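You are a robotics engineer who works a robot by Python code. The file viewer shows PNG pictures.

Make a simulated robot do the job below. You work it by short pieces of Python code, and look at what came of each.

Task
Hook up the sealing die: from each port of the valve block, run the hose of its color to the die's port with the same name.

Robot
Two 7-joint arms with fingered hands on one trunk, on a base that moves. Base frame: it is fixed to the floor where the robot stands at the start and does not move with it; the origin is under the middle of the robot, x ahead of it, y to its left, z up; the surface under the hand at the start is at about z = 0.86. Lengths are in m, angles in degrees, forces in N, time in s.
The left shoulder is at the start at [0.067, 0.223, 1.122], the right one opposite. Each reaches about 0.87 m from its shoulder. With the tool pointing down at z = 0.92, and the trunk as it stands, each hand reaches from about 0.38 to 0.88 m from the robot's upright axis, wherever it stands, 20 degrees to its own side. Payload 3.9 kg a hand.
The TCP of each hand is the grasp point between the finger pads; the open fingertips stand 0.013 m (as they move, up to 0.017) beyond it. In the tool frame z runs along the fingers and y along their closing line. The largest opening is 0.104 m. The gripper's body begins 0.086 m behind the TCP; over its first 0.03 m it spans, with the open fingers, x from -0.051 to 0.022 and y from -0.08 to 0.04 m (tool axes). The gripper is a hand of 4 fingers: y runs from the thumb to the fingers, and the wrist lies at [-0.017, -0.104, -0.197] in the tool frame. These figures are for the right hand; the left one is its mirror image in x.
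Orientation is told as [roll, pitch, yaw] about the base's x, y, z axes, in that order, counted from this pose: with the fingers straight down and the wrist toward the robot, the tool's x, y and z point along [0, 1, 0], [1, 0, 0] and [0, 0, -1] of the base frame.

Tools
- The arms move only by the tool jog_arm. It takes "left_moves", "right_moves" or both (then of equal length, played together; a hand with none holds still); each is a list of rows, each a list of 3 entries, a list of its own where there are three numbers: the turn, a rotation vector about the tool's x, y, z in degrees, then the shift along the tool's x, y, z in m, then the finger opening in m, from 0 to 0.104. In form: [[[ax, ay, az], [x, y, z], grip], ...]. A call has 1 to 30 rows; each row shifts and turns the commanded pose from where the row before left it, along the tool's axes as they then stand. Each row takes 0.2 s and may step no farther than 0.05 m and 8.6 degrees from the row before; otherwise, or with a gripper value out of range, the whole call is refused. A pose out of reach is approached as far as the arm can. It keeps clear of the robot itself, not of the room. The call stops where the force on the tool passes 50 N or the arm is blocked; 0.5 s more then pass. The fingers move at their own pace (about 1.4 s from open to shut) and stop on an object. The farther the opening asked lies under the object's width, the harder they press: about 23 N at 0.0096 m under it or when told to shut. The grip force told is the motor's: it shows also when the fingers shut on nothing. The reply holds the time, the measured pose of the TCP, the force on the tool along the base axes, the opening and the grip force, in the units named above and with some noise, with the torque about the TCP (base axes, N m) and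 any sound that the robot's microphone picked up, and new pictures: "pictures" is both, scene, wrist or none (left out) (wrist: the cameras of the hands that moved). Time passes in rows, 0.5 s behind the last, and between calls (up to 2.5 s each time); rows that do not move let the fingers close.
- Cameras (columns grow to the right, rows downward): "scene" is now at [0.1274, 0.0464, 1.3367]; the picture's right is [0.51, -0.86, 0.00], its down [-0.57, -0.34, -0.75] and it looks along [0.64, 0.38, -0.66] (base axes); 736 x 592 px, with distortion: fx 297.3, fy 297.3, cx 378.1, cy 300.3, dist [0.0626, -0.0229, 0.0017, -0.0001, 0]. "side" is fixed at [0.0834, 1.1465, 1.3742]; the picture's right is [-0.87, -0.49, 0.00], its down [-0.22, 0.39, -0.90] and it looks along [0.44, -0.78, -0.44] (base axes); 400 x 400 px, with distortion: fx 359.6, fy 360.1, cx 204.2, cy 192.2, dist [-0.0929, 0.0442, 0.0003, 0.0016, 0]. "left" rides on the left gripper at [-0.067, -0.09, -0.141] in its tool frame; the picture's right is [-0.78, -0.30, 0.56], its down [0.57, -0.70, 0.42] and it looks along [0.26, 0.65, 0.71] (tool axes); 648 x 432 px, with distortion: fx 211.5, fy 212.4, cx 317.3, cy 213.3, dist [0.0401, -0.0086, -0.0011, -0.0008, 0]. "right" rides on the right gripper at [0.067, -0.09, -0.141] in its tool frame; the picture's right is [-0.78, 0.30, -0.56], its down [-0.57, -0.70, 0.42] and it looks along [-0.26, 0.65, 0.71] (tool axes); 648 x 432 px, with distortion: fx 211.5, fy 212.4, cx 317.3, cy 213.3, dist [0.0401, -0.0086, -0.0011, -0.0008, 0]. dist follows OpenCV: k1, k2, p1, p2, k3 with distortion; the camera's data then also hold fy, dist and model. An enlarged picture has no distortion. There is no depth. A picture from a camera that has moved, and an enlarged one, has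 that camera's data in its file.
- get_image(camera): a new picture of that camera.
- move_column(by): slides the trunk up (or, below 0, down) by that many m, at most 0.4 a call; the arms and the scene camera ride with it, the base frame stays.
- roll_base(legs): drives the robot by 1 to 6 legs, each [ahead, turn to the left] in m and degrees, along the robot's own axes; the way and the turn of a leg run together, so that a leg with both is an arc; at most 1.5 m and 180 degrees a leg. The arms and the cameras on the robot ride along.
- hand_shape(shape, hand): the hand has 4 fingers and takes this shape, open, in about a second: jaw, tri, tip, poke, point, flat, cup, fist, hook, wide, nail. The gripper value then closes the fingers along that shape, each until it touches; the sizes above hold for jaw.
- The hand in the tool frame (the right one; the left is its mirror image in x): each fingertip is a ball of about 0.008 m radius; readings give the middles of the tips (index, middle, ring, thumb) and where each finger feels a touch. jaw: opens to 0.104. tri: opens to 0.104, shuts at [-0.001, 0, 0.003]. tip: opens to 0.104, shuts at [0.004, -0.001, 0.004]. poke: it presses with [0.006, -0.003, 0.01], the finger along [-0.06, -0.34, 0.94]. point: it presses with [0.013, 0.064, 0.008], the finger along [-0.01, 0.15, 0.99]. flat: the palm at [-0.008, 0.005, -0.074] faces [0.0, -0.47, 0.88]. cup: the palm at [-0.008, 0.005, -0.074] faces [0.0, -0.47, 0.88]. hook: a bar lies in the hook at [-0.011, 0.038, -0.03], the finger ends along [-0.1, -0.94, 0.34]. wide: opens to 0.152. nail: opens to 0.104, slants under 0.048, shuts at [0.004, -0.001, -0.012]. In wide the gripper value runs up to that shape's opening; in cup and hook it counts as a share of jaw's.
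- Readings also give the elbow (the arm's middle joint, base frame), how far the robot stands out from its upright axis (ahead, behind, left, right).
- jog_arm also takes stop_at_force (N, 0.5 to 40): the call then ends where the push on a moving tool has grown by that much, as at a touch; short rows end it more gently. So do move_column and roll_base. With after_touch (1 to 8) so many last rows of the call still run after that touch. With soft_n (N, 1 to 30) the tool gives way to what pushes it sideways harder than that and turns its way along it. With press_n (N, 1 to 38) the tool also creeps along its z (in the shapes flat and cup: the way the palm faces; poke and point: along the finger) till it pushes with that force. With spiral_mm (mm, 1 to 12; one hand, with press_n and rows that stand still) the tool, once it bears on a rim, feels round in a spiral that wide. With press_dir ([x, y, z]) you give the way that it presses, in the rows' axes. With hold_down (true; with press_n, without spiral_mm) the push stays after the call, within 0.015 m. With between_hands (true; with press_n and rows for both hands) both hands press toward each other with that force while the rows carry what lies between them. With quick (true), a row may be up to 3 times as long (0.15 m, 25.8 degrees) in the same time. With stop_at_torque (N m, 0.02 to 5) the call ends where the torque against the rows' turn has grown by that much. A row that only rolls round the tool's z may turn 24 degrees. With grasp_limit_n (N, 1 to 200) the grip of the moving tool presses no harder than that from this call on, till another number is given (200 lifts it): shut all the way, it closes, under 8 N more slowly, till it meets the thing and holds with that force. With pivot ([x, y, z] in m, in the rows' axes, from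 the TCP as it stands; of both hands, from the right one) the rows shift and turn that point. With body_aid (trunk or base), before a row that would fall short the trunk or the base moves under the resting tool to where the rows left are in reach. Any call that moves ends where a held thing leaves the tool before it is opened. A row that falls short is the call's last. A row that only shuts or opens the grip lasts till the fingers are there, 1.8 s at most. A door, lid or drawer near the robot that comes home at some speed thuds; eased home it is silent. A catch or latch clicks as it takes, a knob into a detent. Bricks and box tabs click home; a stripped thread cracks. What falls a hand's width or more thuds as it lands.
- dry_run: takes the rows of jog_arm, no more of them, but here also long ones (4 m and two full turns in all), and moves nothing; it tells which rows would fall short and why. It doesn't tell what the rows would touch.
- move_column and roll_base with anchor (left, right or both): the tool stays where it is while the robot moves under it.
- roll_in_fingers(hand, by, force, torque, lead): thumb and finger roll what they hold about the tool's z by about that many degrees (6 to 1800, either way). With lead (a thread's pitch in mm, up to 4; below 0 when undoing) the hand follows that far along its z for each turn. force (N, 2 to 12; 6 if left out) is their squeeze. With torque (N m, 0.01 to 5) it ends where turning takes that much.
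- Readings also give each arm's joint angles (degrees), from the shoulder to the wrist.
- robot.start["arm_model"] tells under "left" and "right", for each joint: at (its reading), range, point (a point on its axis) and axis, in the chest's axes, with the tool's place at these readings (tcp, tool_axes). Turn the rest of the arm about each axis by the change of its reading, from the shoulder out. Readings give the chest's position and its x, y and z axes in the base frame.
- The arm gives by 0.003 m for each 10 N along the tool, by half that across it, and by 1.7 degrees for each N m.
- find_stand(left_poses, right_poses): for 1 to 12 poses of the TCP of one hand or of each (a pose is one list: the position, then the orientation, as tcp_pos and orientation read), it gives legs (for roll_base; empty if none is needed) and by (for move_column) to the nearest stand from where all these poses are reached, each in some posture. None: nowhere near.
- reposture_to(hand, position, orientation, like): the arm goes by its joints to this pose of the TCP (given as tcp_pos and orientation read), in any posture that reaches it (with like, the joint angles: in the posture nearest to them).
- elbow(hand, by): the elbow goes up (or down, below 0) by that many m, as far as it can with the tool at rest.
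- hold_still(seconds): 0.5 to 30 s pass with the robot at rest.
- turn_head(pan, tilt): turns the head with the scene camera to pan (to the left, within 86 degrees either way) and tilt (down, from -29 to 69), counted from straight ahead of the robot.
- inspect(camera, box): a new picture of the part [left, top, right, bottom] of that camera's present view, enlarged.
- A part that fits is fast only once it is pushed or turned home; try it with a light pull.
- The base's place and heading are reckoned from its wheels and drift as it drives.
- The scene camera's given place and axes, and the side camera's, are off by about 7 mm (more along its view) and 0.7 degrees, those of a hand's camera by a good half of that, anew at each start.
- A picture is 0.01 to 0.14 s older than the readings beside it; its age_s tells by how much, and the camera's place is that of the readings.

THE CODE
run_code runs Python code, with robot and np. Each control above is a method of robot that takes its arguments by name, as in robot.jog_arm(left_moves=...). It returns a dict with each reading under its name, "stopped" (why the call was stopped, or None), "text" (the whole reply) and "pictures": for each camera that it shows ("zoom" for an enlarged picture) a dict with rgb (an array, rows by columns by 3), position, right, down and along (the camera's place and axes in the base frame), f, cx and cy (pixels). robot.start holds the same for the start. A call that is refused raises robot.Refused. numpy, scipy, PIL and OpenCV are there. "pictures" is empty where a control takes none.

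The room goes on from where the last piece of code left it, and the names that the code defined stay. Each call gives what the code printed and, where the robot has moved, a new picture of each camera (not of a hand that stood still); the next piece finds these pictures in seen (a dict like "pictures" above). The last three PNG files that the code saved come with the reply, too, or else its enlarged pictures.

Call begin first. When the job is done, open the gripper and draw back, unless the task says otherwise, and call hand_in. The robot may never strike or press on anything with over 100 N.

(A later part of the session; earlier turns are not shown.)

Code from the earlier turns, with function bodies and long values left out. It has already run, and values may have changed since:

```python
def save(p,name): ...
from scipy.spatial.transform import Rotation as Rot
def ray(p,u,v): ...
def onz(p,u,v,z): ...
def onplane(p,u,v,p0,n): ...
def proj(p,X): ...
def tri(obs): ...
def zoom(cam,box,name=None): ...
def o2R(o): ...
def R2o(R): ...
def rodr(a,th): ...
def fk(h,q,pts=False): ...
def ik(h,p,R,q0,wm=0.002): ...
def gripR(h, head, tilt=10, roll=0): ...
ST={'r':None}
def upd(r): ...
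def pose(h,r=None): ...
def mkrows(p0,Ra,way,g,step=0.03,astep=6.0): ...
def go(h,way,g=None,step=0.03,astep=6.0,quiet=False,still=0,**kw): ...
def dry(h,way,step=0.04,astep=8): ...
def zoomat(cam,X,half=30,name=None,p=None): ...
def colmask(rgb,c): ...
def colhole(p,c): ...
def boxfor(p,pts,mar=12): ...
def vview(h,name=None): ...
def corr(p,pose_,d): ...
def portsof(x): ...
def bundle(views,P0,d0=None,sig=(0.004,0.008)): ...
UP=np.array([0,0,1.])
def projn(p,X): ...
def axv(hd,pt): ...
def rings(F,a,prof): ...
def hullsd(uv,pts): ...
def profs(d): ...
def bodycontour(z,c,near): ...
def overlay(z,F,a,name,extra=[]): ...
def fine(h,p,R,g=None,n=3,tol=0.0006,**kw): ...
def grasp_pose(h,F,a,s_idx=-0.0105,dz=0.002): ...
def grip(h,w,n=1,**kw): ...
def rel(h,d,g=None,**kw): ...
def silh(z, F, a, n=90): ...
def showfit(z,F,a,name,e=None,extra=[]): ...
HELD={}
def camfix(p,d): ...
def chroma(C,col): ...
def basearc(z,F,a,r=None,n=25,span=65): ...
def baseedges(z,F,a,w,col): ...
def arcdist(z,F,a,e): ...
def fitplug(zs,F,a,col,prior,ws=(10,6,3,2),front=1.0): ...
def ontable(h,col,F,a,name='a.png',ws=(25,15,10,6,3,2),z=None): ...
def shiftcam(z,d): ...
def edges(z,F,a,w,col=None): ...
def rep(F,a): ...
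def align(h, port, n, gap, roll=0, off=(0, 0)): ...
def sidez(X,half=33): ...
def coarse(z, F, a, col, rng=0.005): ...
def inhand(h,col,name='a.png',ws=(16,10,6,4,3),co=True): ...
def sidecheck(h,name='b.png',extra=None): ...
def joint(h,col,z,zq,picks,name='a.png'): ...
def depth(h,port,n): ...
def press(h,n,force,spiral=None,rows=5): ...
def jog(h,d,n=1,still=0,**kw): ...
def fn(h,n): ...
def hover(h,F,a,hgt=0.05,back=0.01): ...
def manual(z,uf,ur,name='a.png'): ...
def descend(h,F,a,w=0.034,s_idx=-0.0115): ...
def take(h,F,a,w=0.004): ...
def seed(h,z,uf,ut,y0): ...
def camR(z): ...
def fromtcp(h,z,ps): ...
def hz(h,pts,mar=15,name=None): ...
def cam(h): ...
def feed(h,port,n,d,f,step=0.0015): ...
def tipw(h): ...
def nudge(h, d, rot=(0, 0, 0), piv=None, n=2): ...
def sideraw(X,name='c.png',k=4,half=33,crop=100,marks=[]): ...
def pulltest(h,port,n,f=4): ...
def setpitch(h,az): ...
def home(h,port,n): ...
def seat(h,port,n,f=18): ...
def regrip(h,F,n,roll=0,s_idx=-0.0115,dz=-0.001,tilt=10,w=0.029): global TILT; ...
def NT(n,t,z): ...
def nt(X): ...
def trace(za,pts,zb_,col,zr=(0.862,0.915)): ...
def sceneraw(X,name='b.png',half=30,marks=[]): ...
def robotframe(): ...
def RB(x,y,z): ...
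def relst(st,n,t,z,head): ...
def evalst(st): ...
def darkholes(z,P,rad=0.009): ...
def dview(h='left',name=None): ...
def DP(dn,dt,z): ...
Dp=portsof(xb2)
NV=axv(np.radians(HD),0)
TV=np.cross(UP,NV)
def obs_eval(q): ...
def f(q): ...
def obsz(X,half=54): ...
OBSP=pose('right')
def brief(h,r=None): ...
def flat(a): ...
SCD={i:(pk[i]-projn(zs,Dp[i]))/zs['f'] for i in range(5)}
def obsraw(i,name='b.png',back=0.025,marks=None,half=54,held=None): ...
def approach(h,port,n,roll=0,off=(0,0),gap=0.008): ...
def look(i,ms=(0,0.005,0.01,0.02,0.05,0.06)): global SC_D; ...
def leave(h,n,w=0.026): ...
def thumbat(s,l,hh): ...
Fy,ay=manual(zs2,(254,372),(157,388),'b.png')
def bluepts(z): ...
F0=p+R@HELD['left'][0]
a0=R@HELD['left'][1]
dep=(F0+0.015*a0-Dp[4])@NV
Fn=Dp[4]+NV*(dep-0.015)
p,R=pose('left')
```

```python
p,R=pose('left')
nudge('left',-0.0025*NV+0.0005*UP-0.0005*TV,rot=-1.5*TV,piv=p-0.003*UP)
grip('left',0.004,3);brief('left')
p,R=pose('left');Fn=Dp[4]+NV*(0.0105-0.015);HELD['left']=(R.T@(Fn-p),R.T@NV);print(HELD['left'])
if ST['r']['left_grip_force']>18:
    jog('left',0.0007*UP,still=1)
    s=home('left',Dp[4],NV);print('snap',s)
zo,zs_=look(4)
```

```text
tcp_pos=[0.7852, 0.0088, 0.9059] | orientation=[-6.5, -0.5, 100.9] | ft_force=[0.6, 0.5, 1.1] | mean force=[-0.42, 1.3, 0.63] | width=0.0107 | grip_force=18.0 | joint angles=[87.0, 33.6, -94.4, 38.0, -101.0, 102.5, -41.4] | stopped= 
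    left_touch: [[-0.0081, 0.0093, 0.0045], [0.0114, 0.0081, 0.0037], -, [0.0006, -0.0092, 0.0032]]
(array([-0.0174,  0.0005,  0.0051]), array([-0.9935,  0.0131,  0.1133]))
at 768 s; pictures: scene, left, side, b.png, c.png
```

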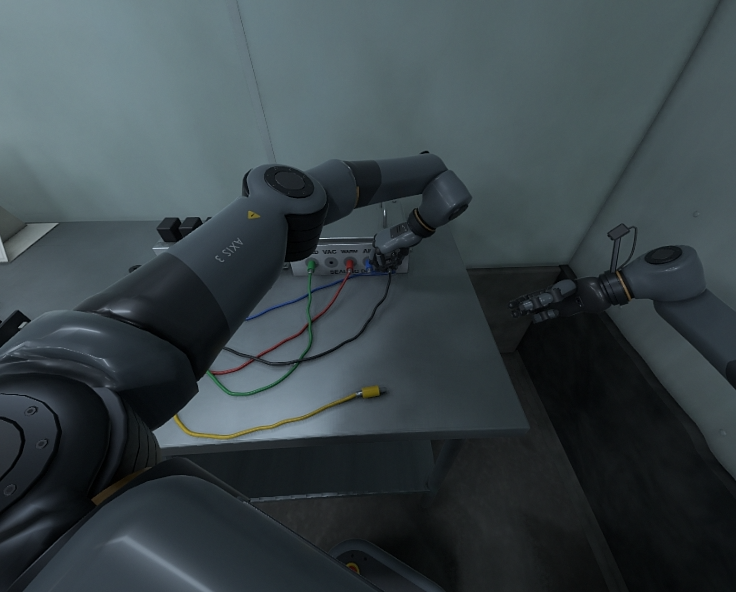

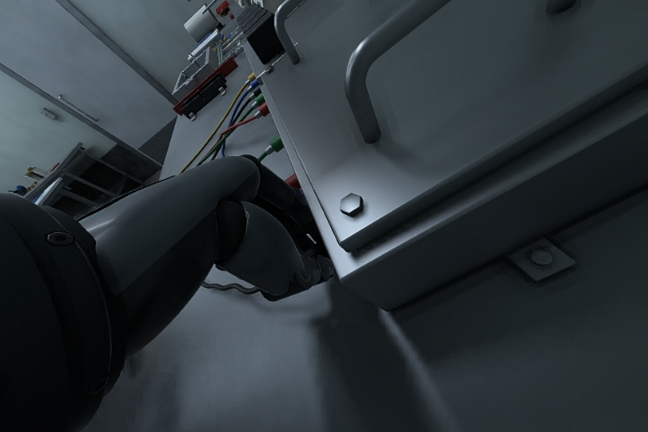

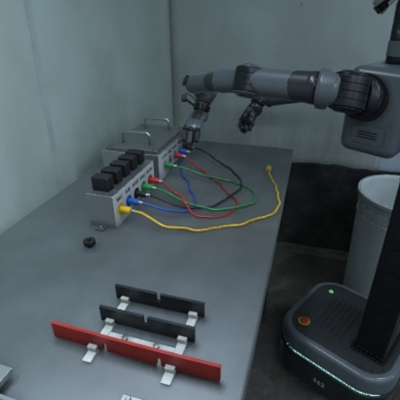

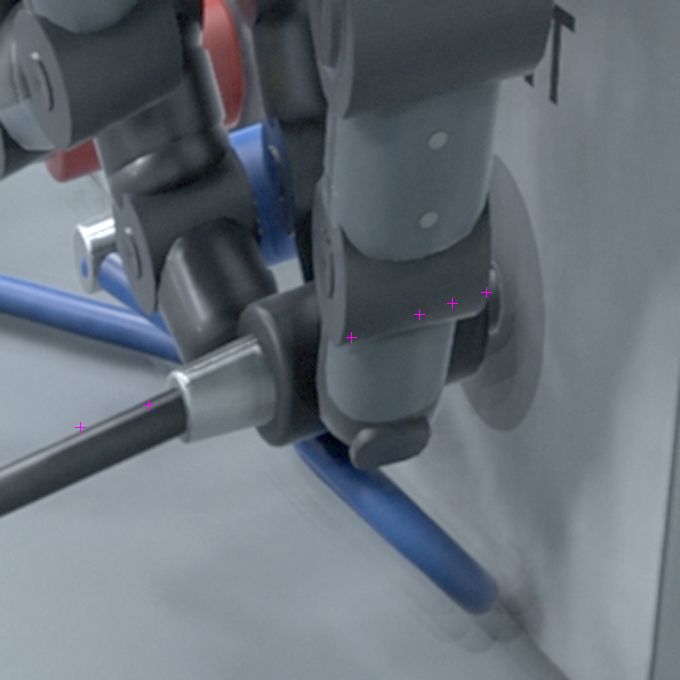

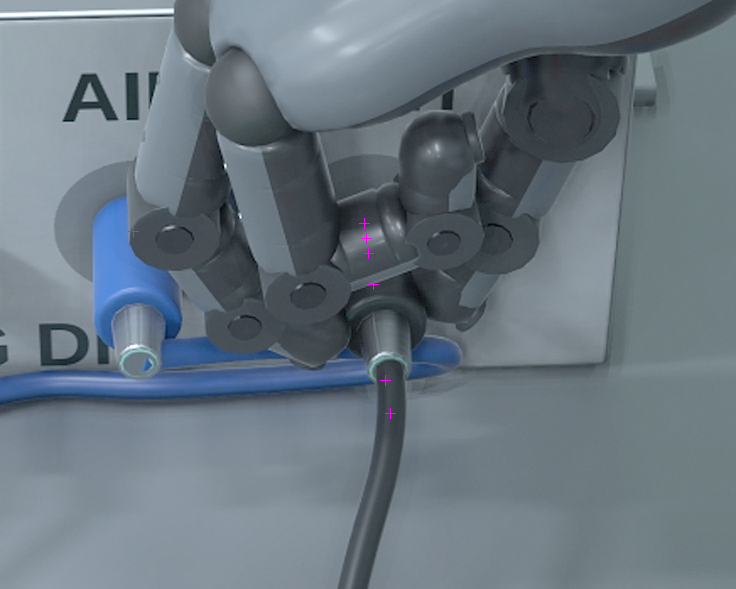

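```python
grip('left',0.0,3);brief('left')
jog('left',0.0007*UP,still=1)
s=home('left',Dp[4],NV);print('snap',s)
zo,zs_=look(4)
```

```text
tcp_pos=[0.7851, 0.0091, 0.906] | orientation=[-6.5, -0.5, 100.9] | ft_force=[-0.8, 2.9, 1.7] | mean force=[-0.48, 2.28, 1.12] | width=0.0095 | grip_force=22.7 | joint angles=[87.0, 33.6, -94.4, 38.0, -101.0, 102.5, -41.4] | stopped= 
    left_touch: [[-0.008, 0.009, 0.0044], [0.0114, 0.0077, 0.0041], -, [0.0016, -0.0094, 0.003]]
depth 10.6 mm, side 0.4, up 0.2 | force n,t,z [-1.7  2.8  0.4]
tcp_pos=[0.7884, 0.0105, 0.9068] | orientation=[-6.3, -0.5, 101.3] | ft_force=[-11.3, 2.6, 1.1] | width=0.0095 | grip_force=23.3 | joint angles=[86.9, 32.0, -94.5, 34.7, -101.1, 102.3, -43.1] | stopped= 
    left_touch: [[-0.0084, 0.0094, 0.0049], [0.0116, 0.0088, 0.0043], -, [0.002, -0.0085, 0.0036]]
    heard: snap
depth 14.0 mm, side 1.2, up 0.8 | force n,t,z [-10.5   4.8   1.1]
snap True
at 771 s; pictures: scene, left, side, b.png, c.png
```

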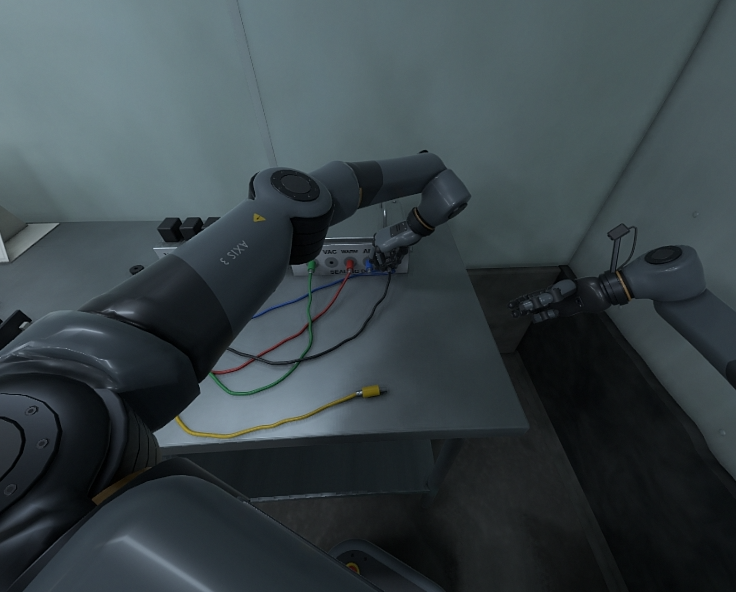

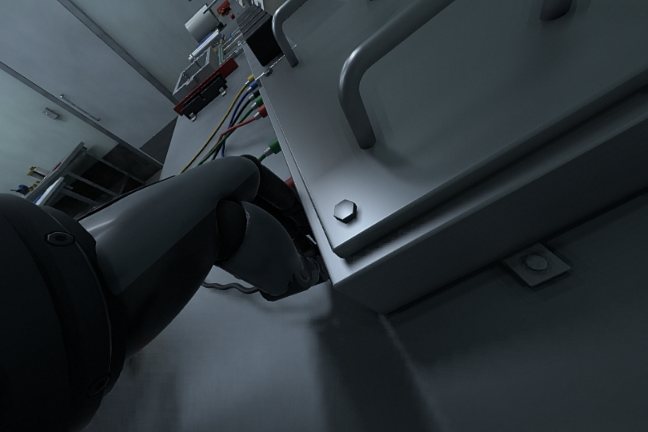

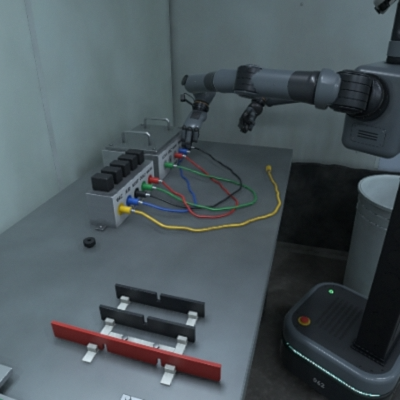

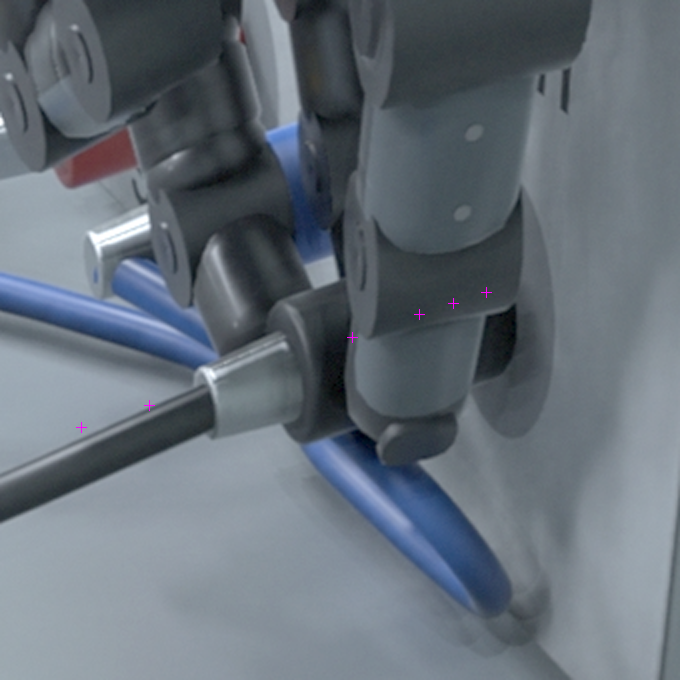

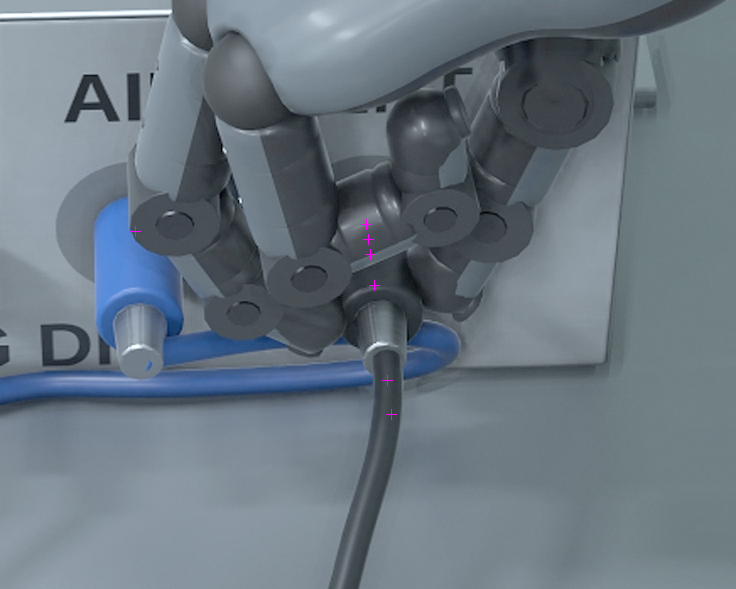

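```python
seat('left',Dp[4],NV,17);brief('left')
ok=pulltest('left',Dp[4],NV)
if ok:
    leave('left',NV,0.025)
zo,zs_=look(4)
```

```text
depth 15.9 mm, side 0.8, up 1.9 | force n,t,z [-10.8   4.5   1.8]
depth 15.9 mm, side 0.8, up 2.3 | force n,t,z [-11.9   5.1   0.2]
depth 17.4 mm, side 1.0, up 1.4 | force n,t,z [-15.9   6.4  -0.4]
depth 17.9 mm, side 1.1, up 1.4 | force n,t,z [-18.4   6.7   1.2]
tcp_pos=[0.7923, 0.0112, 0.9074] | orientation=[-6.3, -0.6, 101.2] | ft_force=[-19.5, 2.7, 0.7] | mean force=[-19.33, 2.82, 1.17] | width=0.0092 | grip_force=23.2 | joint angles=[86.7, 30.7, -94.6, 31.9, -101.3, 102.2, -44.5] | stopped= 
    left_touch: [[-0.0081, 0.0088, 0.0049], [0.0108, 0.0088, 0.0037], -, [0.0031, -0.0088, 0.0037]]
depth 13.4 mm, side -0.1, up 0.8 | force n,t,z [6.4 1.6 1.8]
holds
at 788 s; pictures: scene, left, side, b.png, c.png
```

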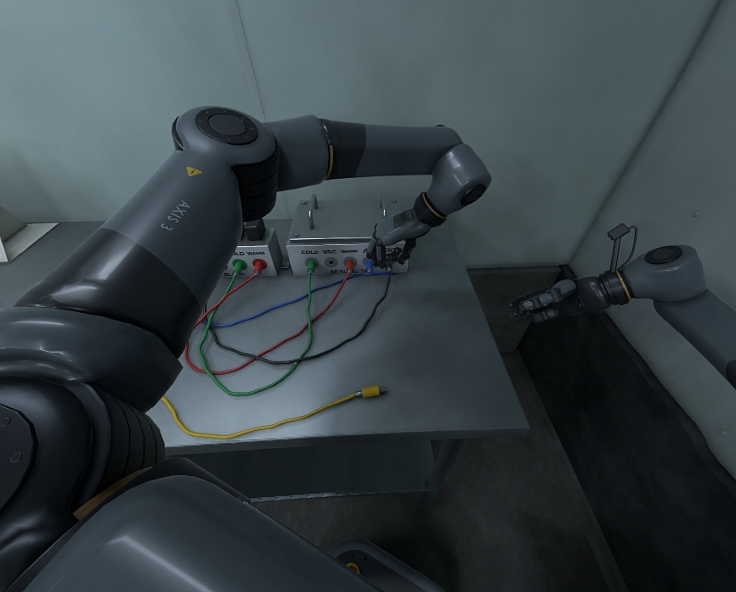

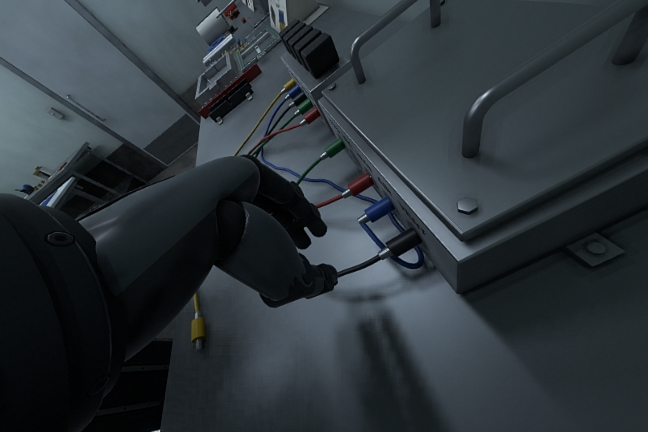

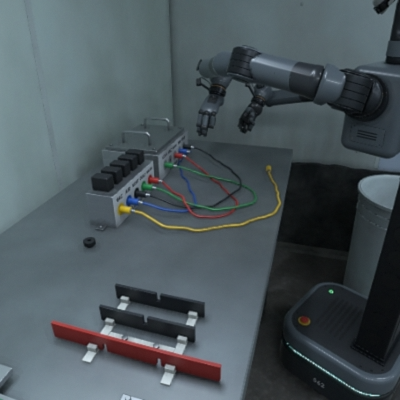

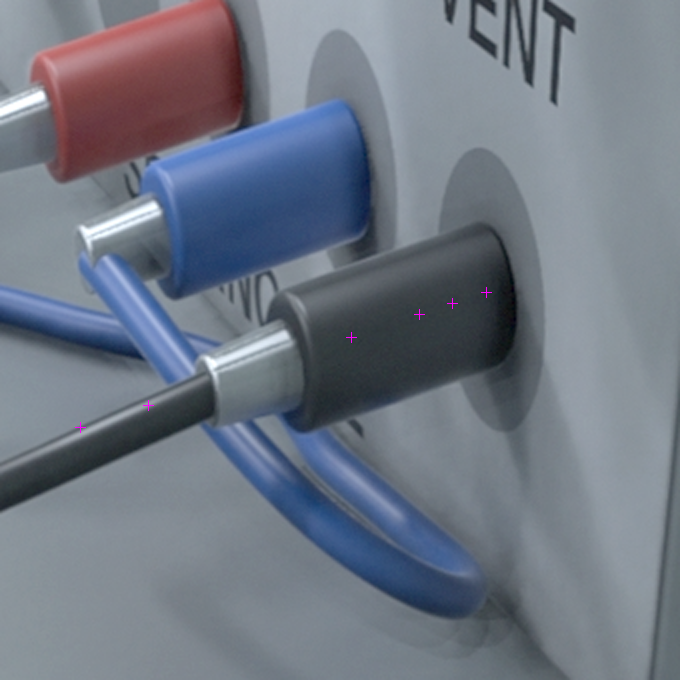

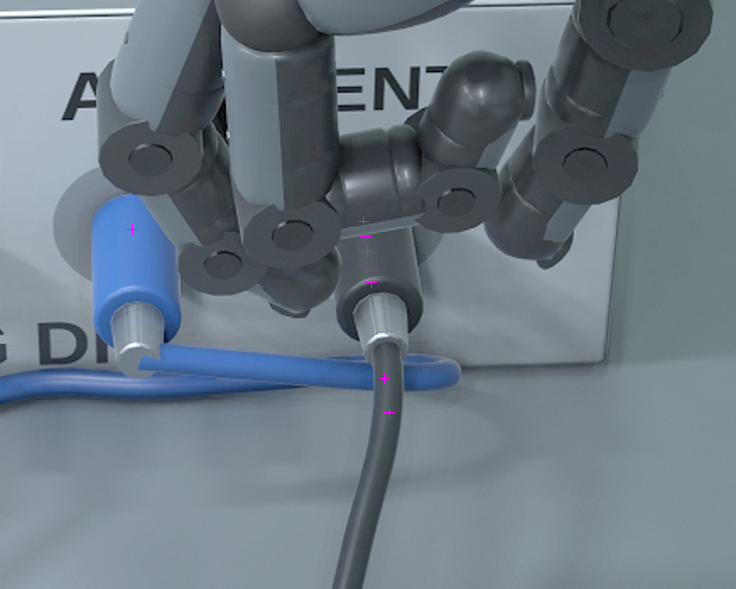

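```python
r=upd(robot.move_column(by=0.07,anchor='both'));print(r['stopped'],r['chest position'])
print(pose('right')[0]-OBSP[0],np.degrees(Rot.from_matrix(pose('right')[1]@OBSP[1].T).as_rotvec()))
zz=zoom('scene',[330,370,420,442]);zs2=shiftcam(zz,SCD[3]*zz['f'])
Fy,ay,_=ontable('left','yellow',Fy,ay,'a.png',z=zs2);print(nt(Fy))
ph,Rh=hover('left',Fy,ay)
pg,Rg=grasp_pose('left',Fy,ay)
r=dry('left',[(ph+0.04*UP,Rh),(ph,Rh),(pg-0.005*UP,Rg)],step=0.04,astep=8)
```

```text
None [0.076, -0.0443, 1.2401]
[-0.0006  0.      0.0001] [ 0.1169  0.0122 -0.2618]
yellow F [ 0.4699 -0.0112  0.8714] head -71.6 pitch 1.0
[ 0.458  -0.1059  0.8714]
14 every row is in reach
left fingertips at the last pose, as now bent (base frame): [[0.487, 0.004, 0.87], [0.481, 0.023, 0.869], [0.448, 0.035, 0.925], [0.444, -0.001, 0.87]]
at 789 s; pictures: scene, side, a.png
```

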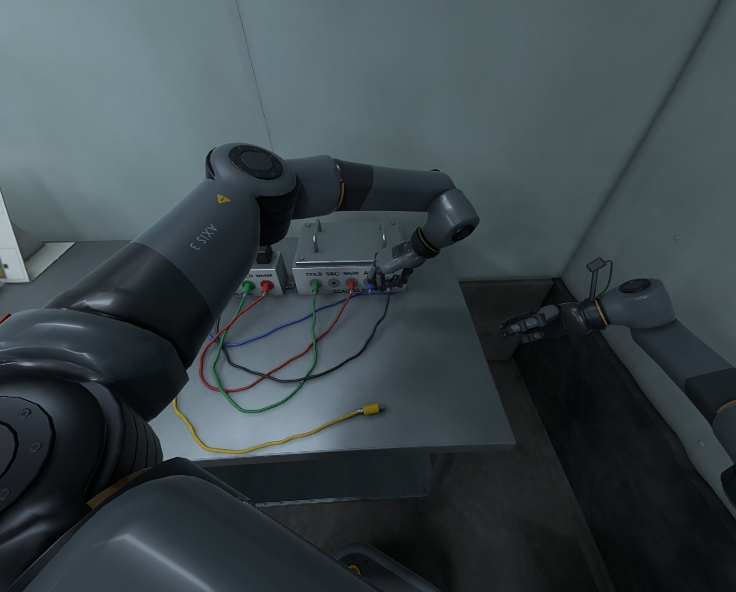

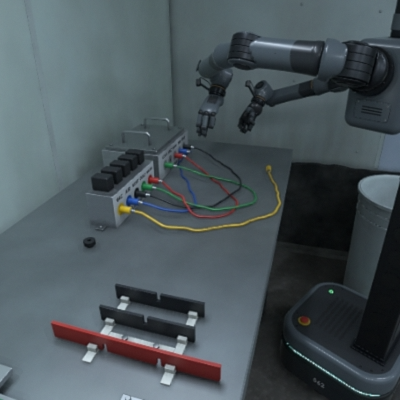

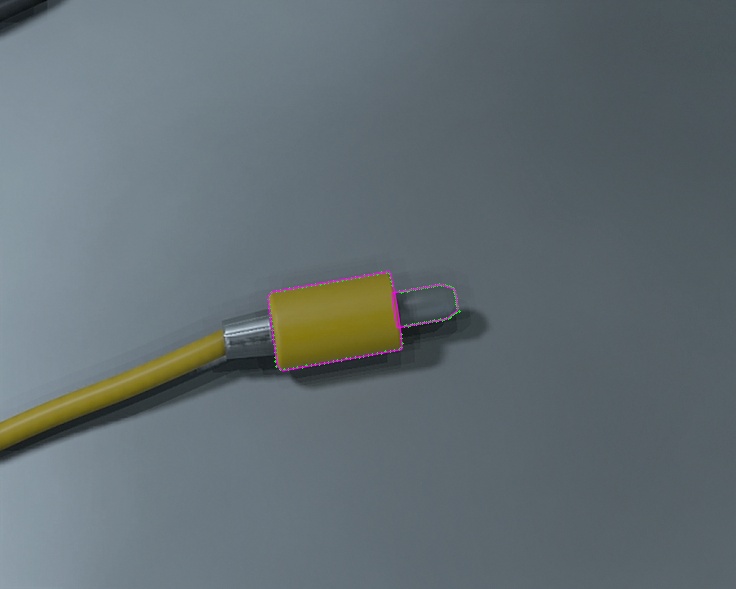

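```python
ay=flat(ay);ph,Rh=hover('left',Fy,ay)
go('left',[(ph+0.04*UP,Rh)],0.034,step=0.03,astep=6,quiet=True)
fine('left',ph,Rh,0.034,n=2);brief('left')
z=hz('left',[Fy+0.015*ay,Fy-0.035*ay],22)
Fy=coarse(z,Fy,ay,'yellow')
Fy,ay,z=ontable('left','yellow',Fy,ay,'a.png',z=z)
```

```text
tcp_pos=[0.4588, 0.016, 0.9261] | orientation=[-3.0, -0.3, 18.3] | ft_force=[-0.9, 0.5, 0.4] | width=0.0337 | grip_force=0.0 | joint angles=[120.5, 44.6, -132.5, 140.4, -124.1, 67.9, -19.5] | stopped= 
yellow F [ 0.4679 -0.0134  0.8714] head -71.8 pitch 2.3
at 797 s; pictures: scene, left, side, a.png
```

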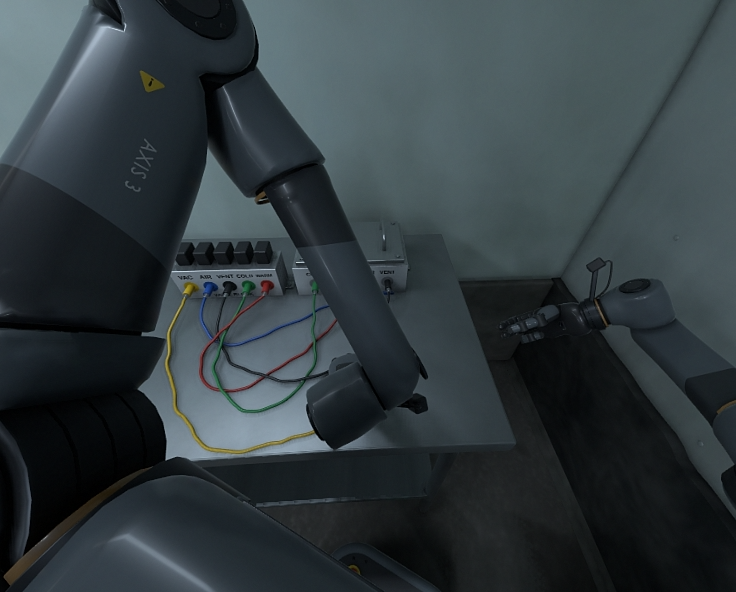

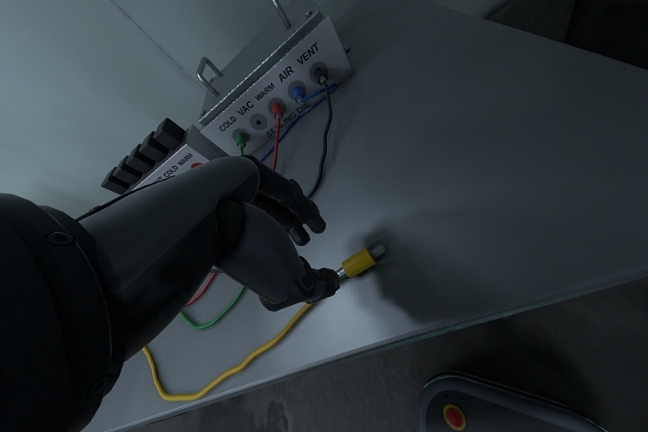

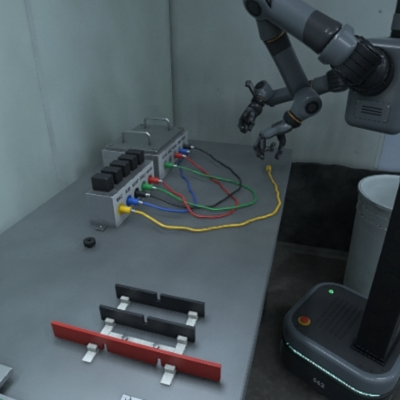

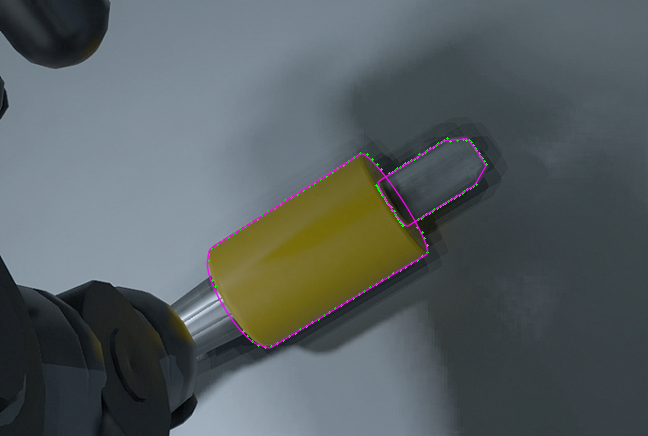

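```python
ay=flat(ay)
pg,Rg=descend('left',Fy,ay,0.034,s_idx=-0.0112)
jog('left',-0.0008*UP,still=2);brief('left')
take('left',Fy,ay)
rel('left',0.035*UP,step=0.008,quiet=True);brief('left')
z=inhand('left','yellow','a.png')
```

```text
tcp_pos=[0.4625, 0.0025, 0.8736] | orientation=[-3.0, -0.2, 18.3] | ft_force=[0.0, 0.2, 1.0] | width=0.034 | grip_force=0.2 | joint angles=[110.0, 36.4, -131.5, 132.5, -129.2, 70.0, -14.9] | stopped= stopped in row 10 (left hand): the force on the tool changed by as much as was asked; the 
    left_touch: [-, [0.0161, 0.0222, 0.0124], -, -]
expected z 0.8750210078286826
tcp_pos=[0.4616, 0.0038, 0.8737] | orientation=[-3.1, -0.4, 18.3] | ft_force=[0.6, -0.6, 3.7] | mean force=[0.54, -0.56, 2.9] | width=0.0351 | grip_force=0.0 | joint angles=[109.9, 36.3, -131.4, 132.5, -129.1, 70.3, -14.8] | stopped= 
    left_touch: [-, [0.0159, 0.0234, 0.0135], -, -]
tcp_pos=[0.4621, 0.0034, 0.8725] | orientation=[-3.0, -0.2, 18.3] | ft_force=[0.9, -0.9, -0.2] | mean force=[-0.21, -0.1, 0.37] | width=0.0182 | grip_force=23.0 | joint angles=[109.7, 36.2, -131.4, 132.4, -129.3, 70.1, -14.7] | stopped= 
    left_touch: [[-0.0081, 0.0115, 0.0029], [0.0107, 0.0093, 0.0018], -, [-0.0002, -0.0072, 0.0013]]
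held (array([-0.0177,  0.0002,  0.002 ]), array([-0.9986, -0.0019,  0.0523]))
tcp_pos=[0.4625, 0.0037, 0.9081] | orientation=[-3.0, -0.1, 18.3] | ft_force=[-0.1, -0.4, 0.0] | width=0.0182 | grip_force=22.6 | joint angles=[116.2, 41.0, -130.8, 136.4, -124.9, 68.9, -18.5] | stopped= 
    left_touch: [[-0.0079, 0.0109, 0.0036], [0.0114, 0.0092, 0.0019], -, [0.0003, -0.0072, 0.0015]]
tips [[-0.0083, 0.0162, 0.0025], [0.0109, 0.0145, 0.0024], [-0.0006, -0.0124, 0.0008]] y0 0.0015
in hand F [-0.0172  0.0023  0.0017] axis [-0.9997  0.0069 -0.0232] tip [-0.0322  0.0024  0.0013] pitch in base 4.3
at 807 s; pictures: scene, left, side, a.png
```

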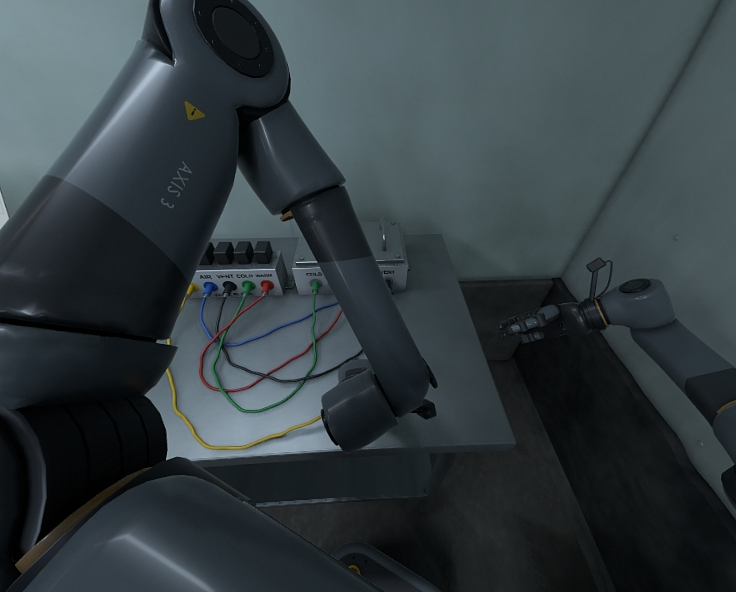

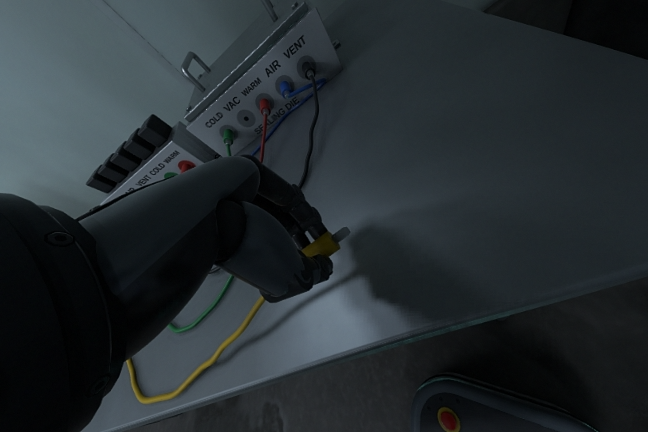

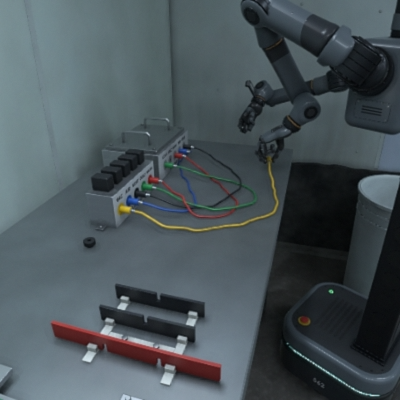

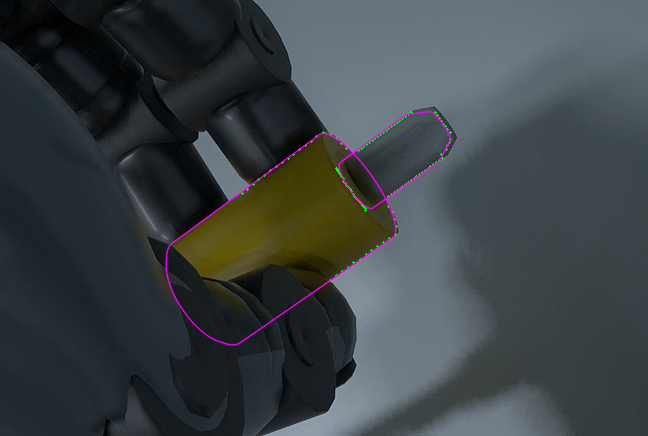

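```python
setpitch('left',0.05)
p1,R1=align('left',Dp[1],NV,0.045)
p,R=pose('left')
go('left',[(p+0.04*UP,R),(p1+0.045*UP-0.03*NV,R1),(p1+0.025*UP,R1)],step=0.015,astep=5,stop_at_force=6)
z=inhand('left','yellow','a.png',co=False)
zo=obsraw(1,'b.png',back=0.05,held=True)
```

```text
tcp_pos=[0.7017, 0.137, 0.9282] | orientation=[-2.9, -0.1, 101.1] | ft_force=[0.2, -1.2, 0.1] | width=0.0174 | grip_force=22.7 | joint angles=[97.1, 57.6, -124.1, 75.7, -83.7, 84.4, -31.1] | stopped= 
    left_touch: [[-0.0086, 0.0104, 0.0028], [0.011, 0.0097, 0.0016], -, [-0.0006, -0.007, 0.0009]]
tips [[-0.0083, 0.0162, 0.0025], [0.0109, 0.0145, 0.0024], [-0.0006, -0.0124, 0.0008]] y0 0.0015
in hand F [-0.0179  0.0032  0.0025] axis [-0.9937  0.0812  0.077 ] tip [-0.0328  0.0044  0.0037] pitch in base -1.4
at 822 s; pictures: scene, left, side, a.png, b.png
```

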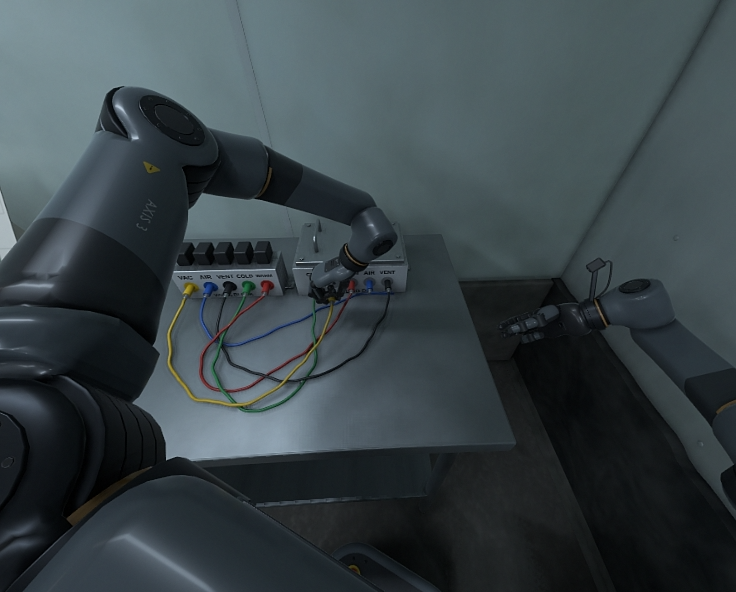

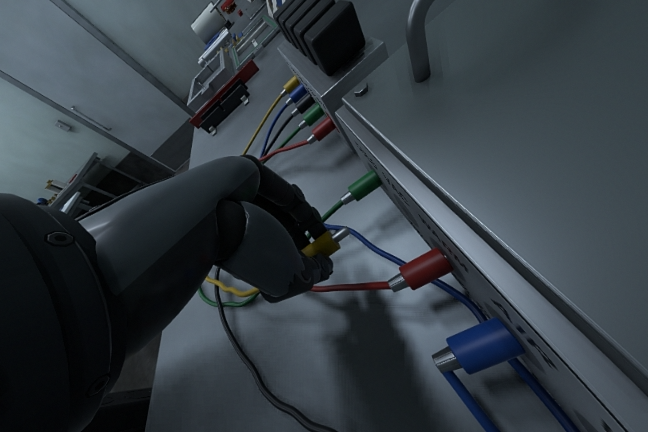

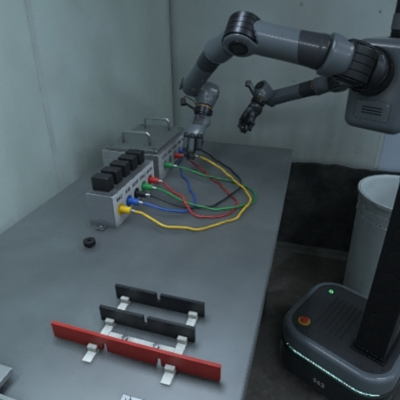

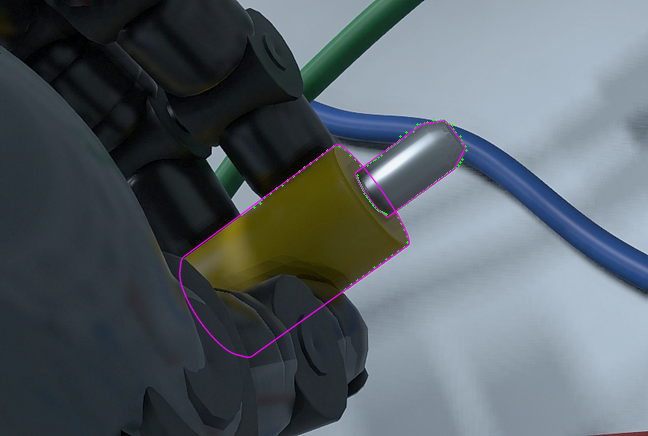

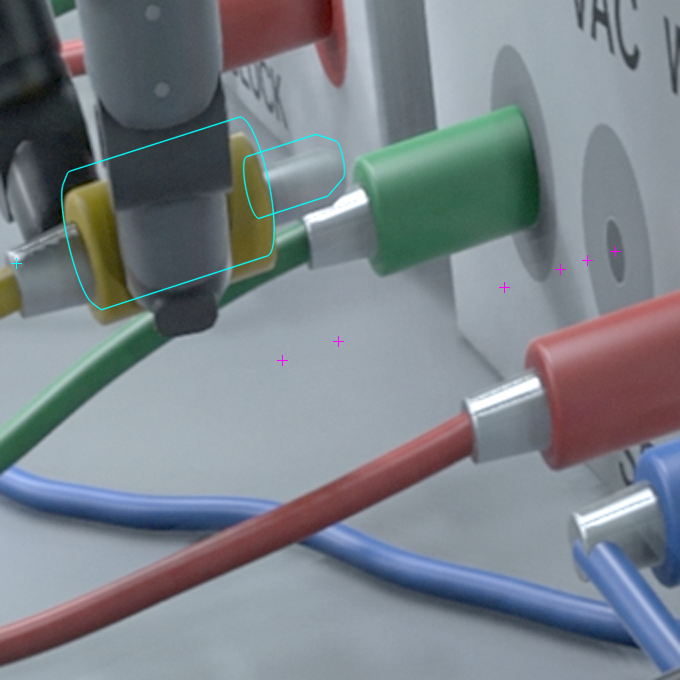

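```python
joint('left','yellow',z,zo,[(0.015,(345,174)),(-0.041,(15,285))])
Ft,at=HELD['left'];tip=Ft+0.015*at
at=np.array([-0.998,min(at[1],0.04),max(at[2],0.07)]);at/=np.linalg.norm(at);tip[1]=min(tip[1],0.0035);HELD['left']=(tip-0.015*at,at);print(HELD['left'])
p1,R1=align('left',Dp[1],NV,0.009,0,(0.001,-0.0005))
go('left',[(p1+0.024*UP,R1)],step=0.008,astep=3,quiet=True,stop_at_force=4)
go('left',[(p1+0.002*UP,R1)],step=0.004,astep=3,stop_at_force=3)
fine('left',p1,R1,n=2);depth('left',Dp[1],NV);brief('left')
zo,zs_=look(1)
```

```text
joint F [-0.017   0.005   0.0053] axis [-0.9949  0.0771  0.0655] tip [-0.0319  0.0061  0.0063] pitch -0.8 [-0.5 -4.2 -0.4 -0.4]
(array([-0.0169,  0.0029,  0.0053]), array([-0.9968,  0.04  ,  0.0699]))
tcp_pos=[0.737, 0.1447, 0.9074] | orientation=[-3.9, -0.1, 99.1] | ft_force=[0.6, -0.3, -0.8] | width=0.0174 | grip_force=22.9 | joint angles=[92.6, 53.4, -123.2, 65.5, -84.6, 81.8, -36.9] | stopped= 
    left_touch: [[-0.0091, 0.0106, 0.0033], [0.0117, 0.0105, 0.0018], -, [-0.0007, -0.0072, 0.0009]]
depth -10.5 mm, side -0.1, up -2.0 | force n,t,z [ 0.7  1.2 -0.3]
tcp_pos=[0.7365, 0.1441, 0.905] | orientation=[-3.8, -0.1, 99.6] | ft_force=[0.4, 1.3, -0.3] | width=0.0174 | grip_force=22.7 | joint angles=[92.5, 53.3, -123.2, 65.5, -84.5, 81.8, -36.4] | stopped= 
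    left_touch: [[-0.0089, 0.0116, 0.0026], [0.0106, 0.0098, 0.0022], -, [-0.0005, -0.007, 0.001]]
at 827 s; pictures: scene, left, side, a.png, b.png, c.png
```

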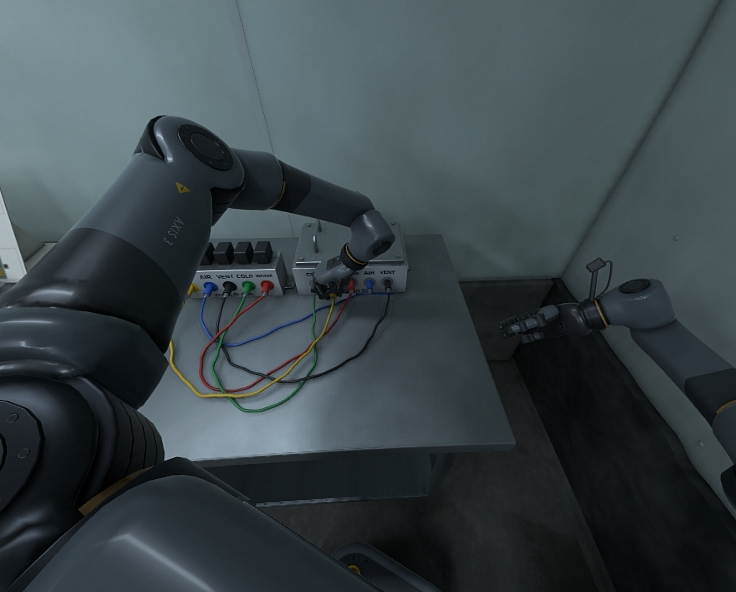

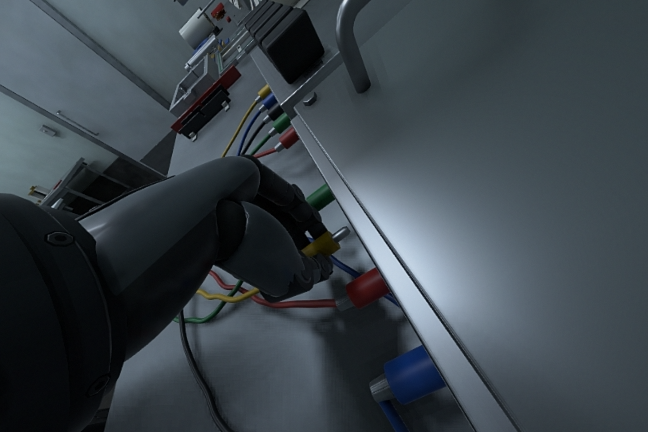

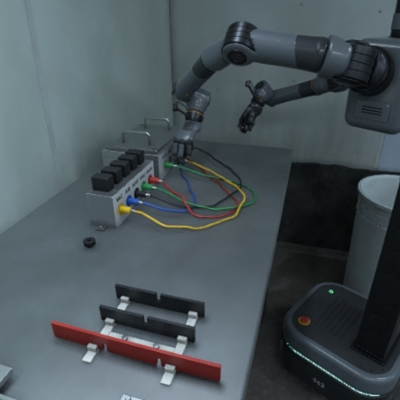

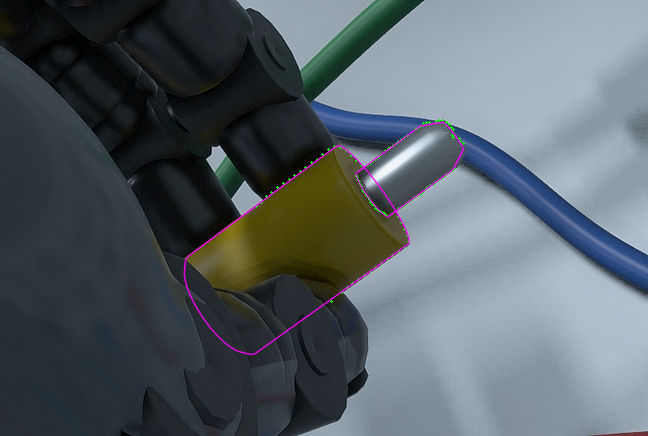

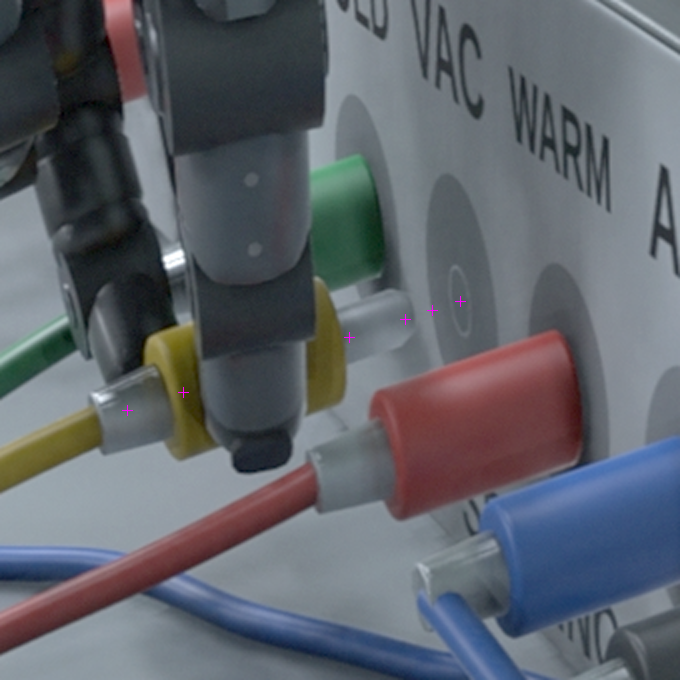

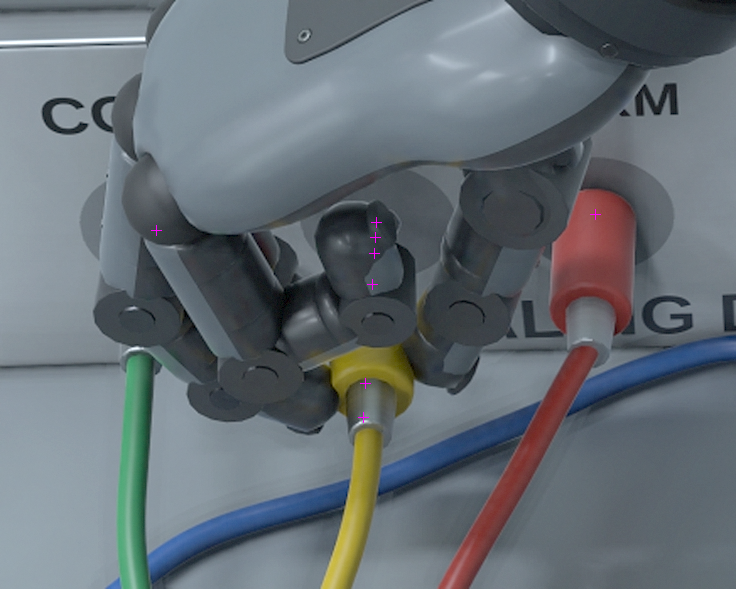

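```python
nudge('left',0.0005*TV-0.0003*UP+0.002*NV,rot=-0.8*UP+0.5*TV)
depth('left',Dp[1],NV)
d=feed('left',Dp[1],NV,0.015,5)
zo,zs_=look(1)
```

```text
depth -8.2 mm, side 0.1, up 0.2 | force n,t,z [-0.3 -0.9  0. ]
tcp_pos=[0.7459, 0.1495, 0.9072] | orientation=[-3.3, -0.2, 98.6] | ft_force=[-3.3, -0.2, -0.9] | width=0.0173 | grip_force=23.1 | joint angles=[91.7, 52.8, -122.8, 62.7, -84.4, 81.7, -39.6] | stopped= stopped in row 8 (left hand): the force on the tool changed by as much as was asked; the c
    left_touch: [[-0.0092, 0.0106, 0.0026], [0.0106, 0.0093, 0.0016], -, [-0.0003, -0.0072, 0.0009]]
depth -0.2 mm, side 2.8, up -0.1 | force n,t,z [-3.3  0.5 -0.9]
at 829 s; pictures: scene, left, side, b.png, c.png
```

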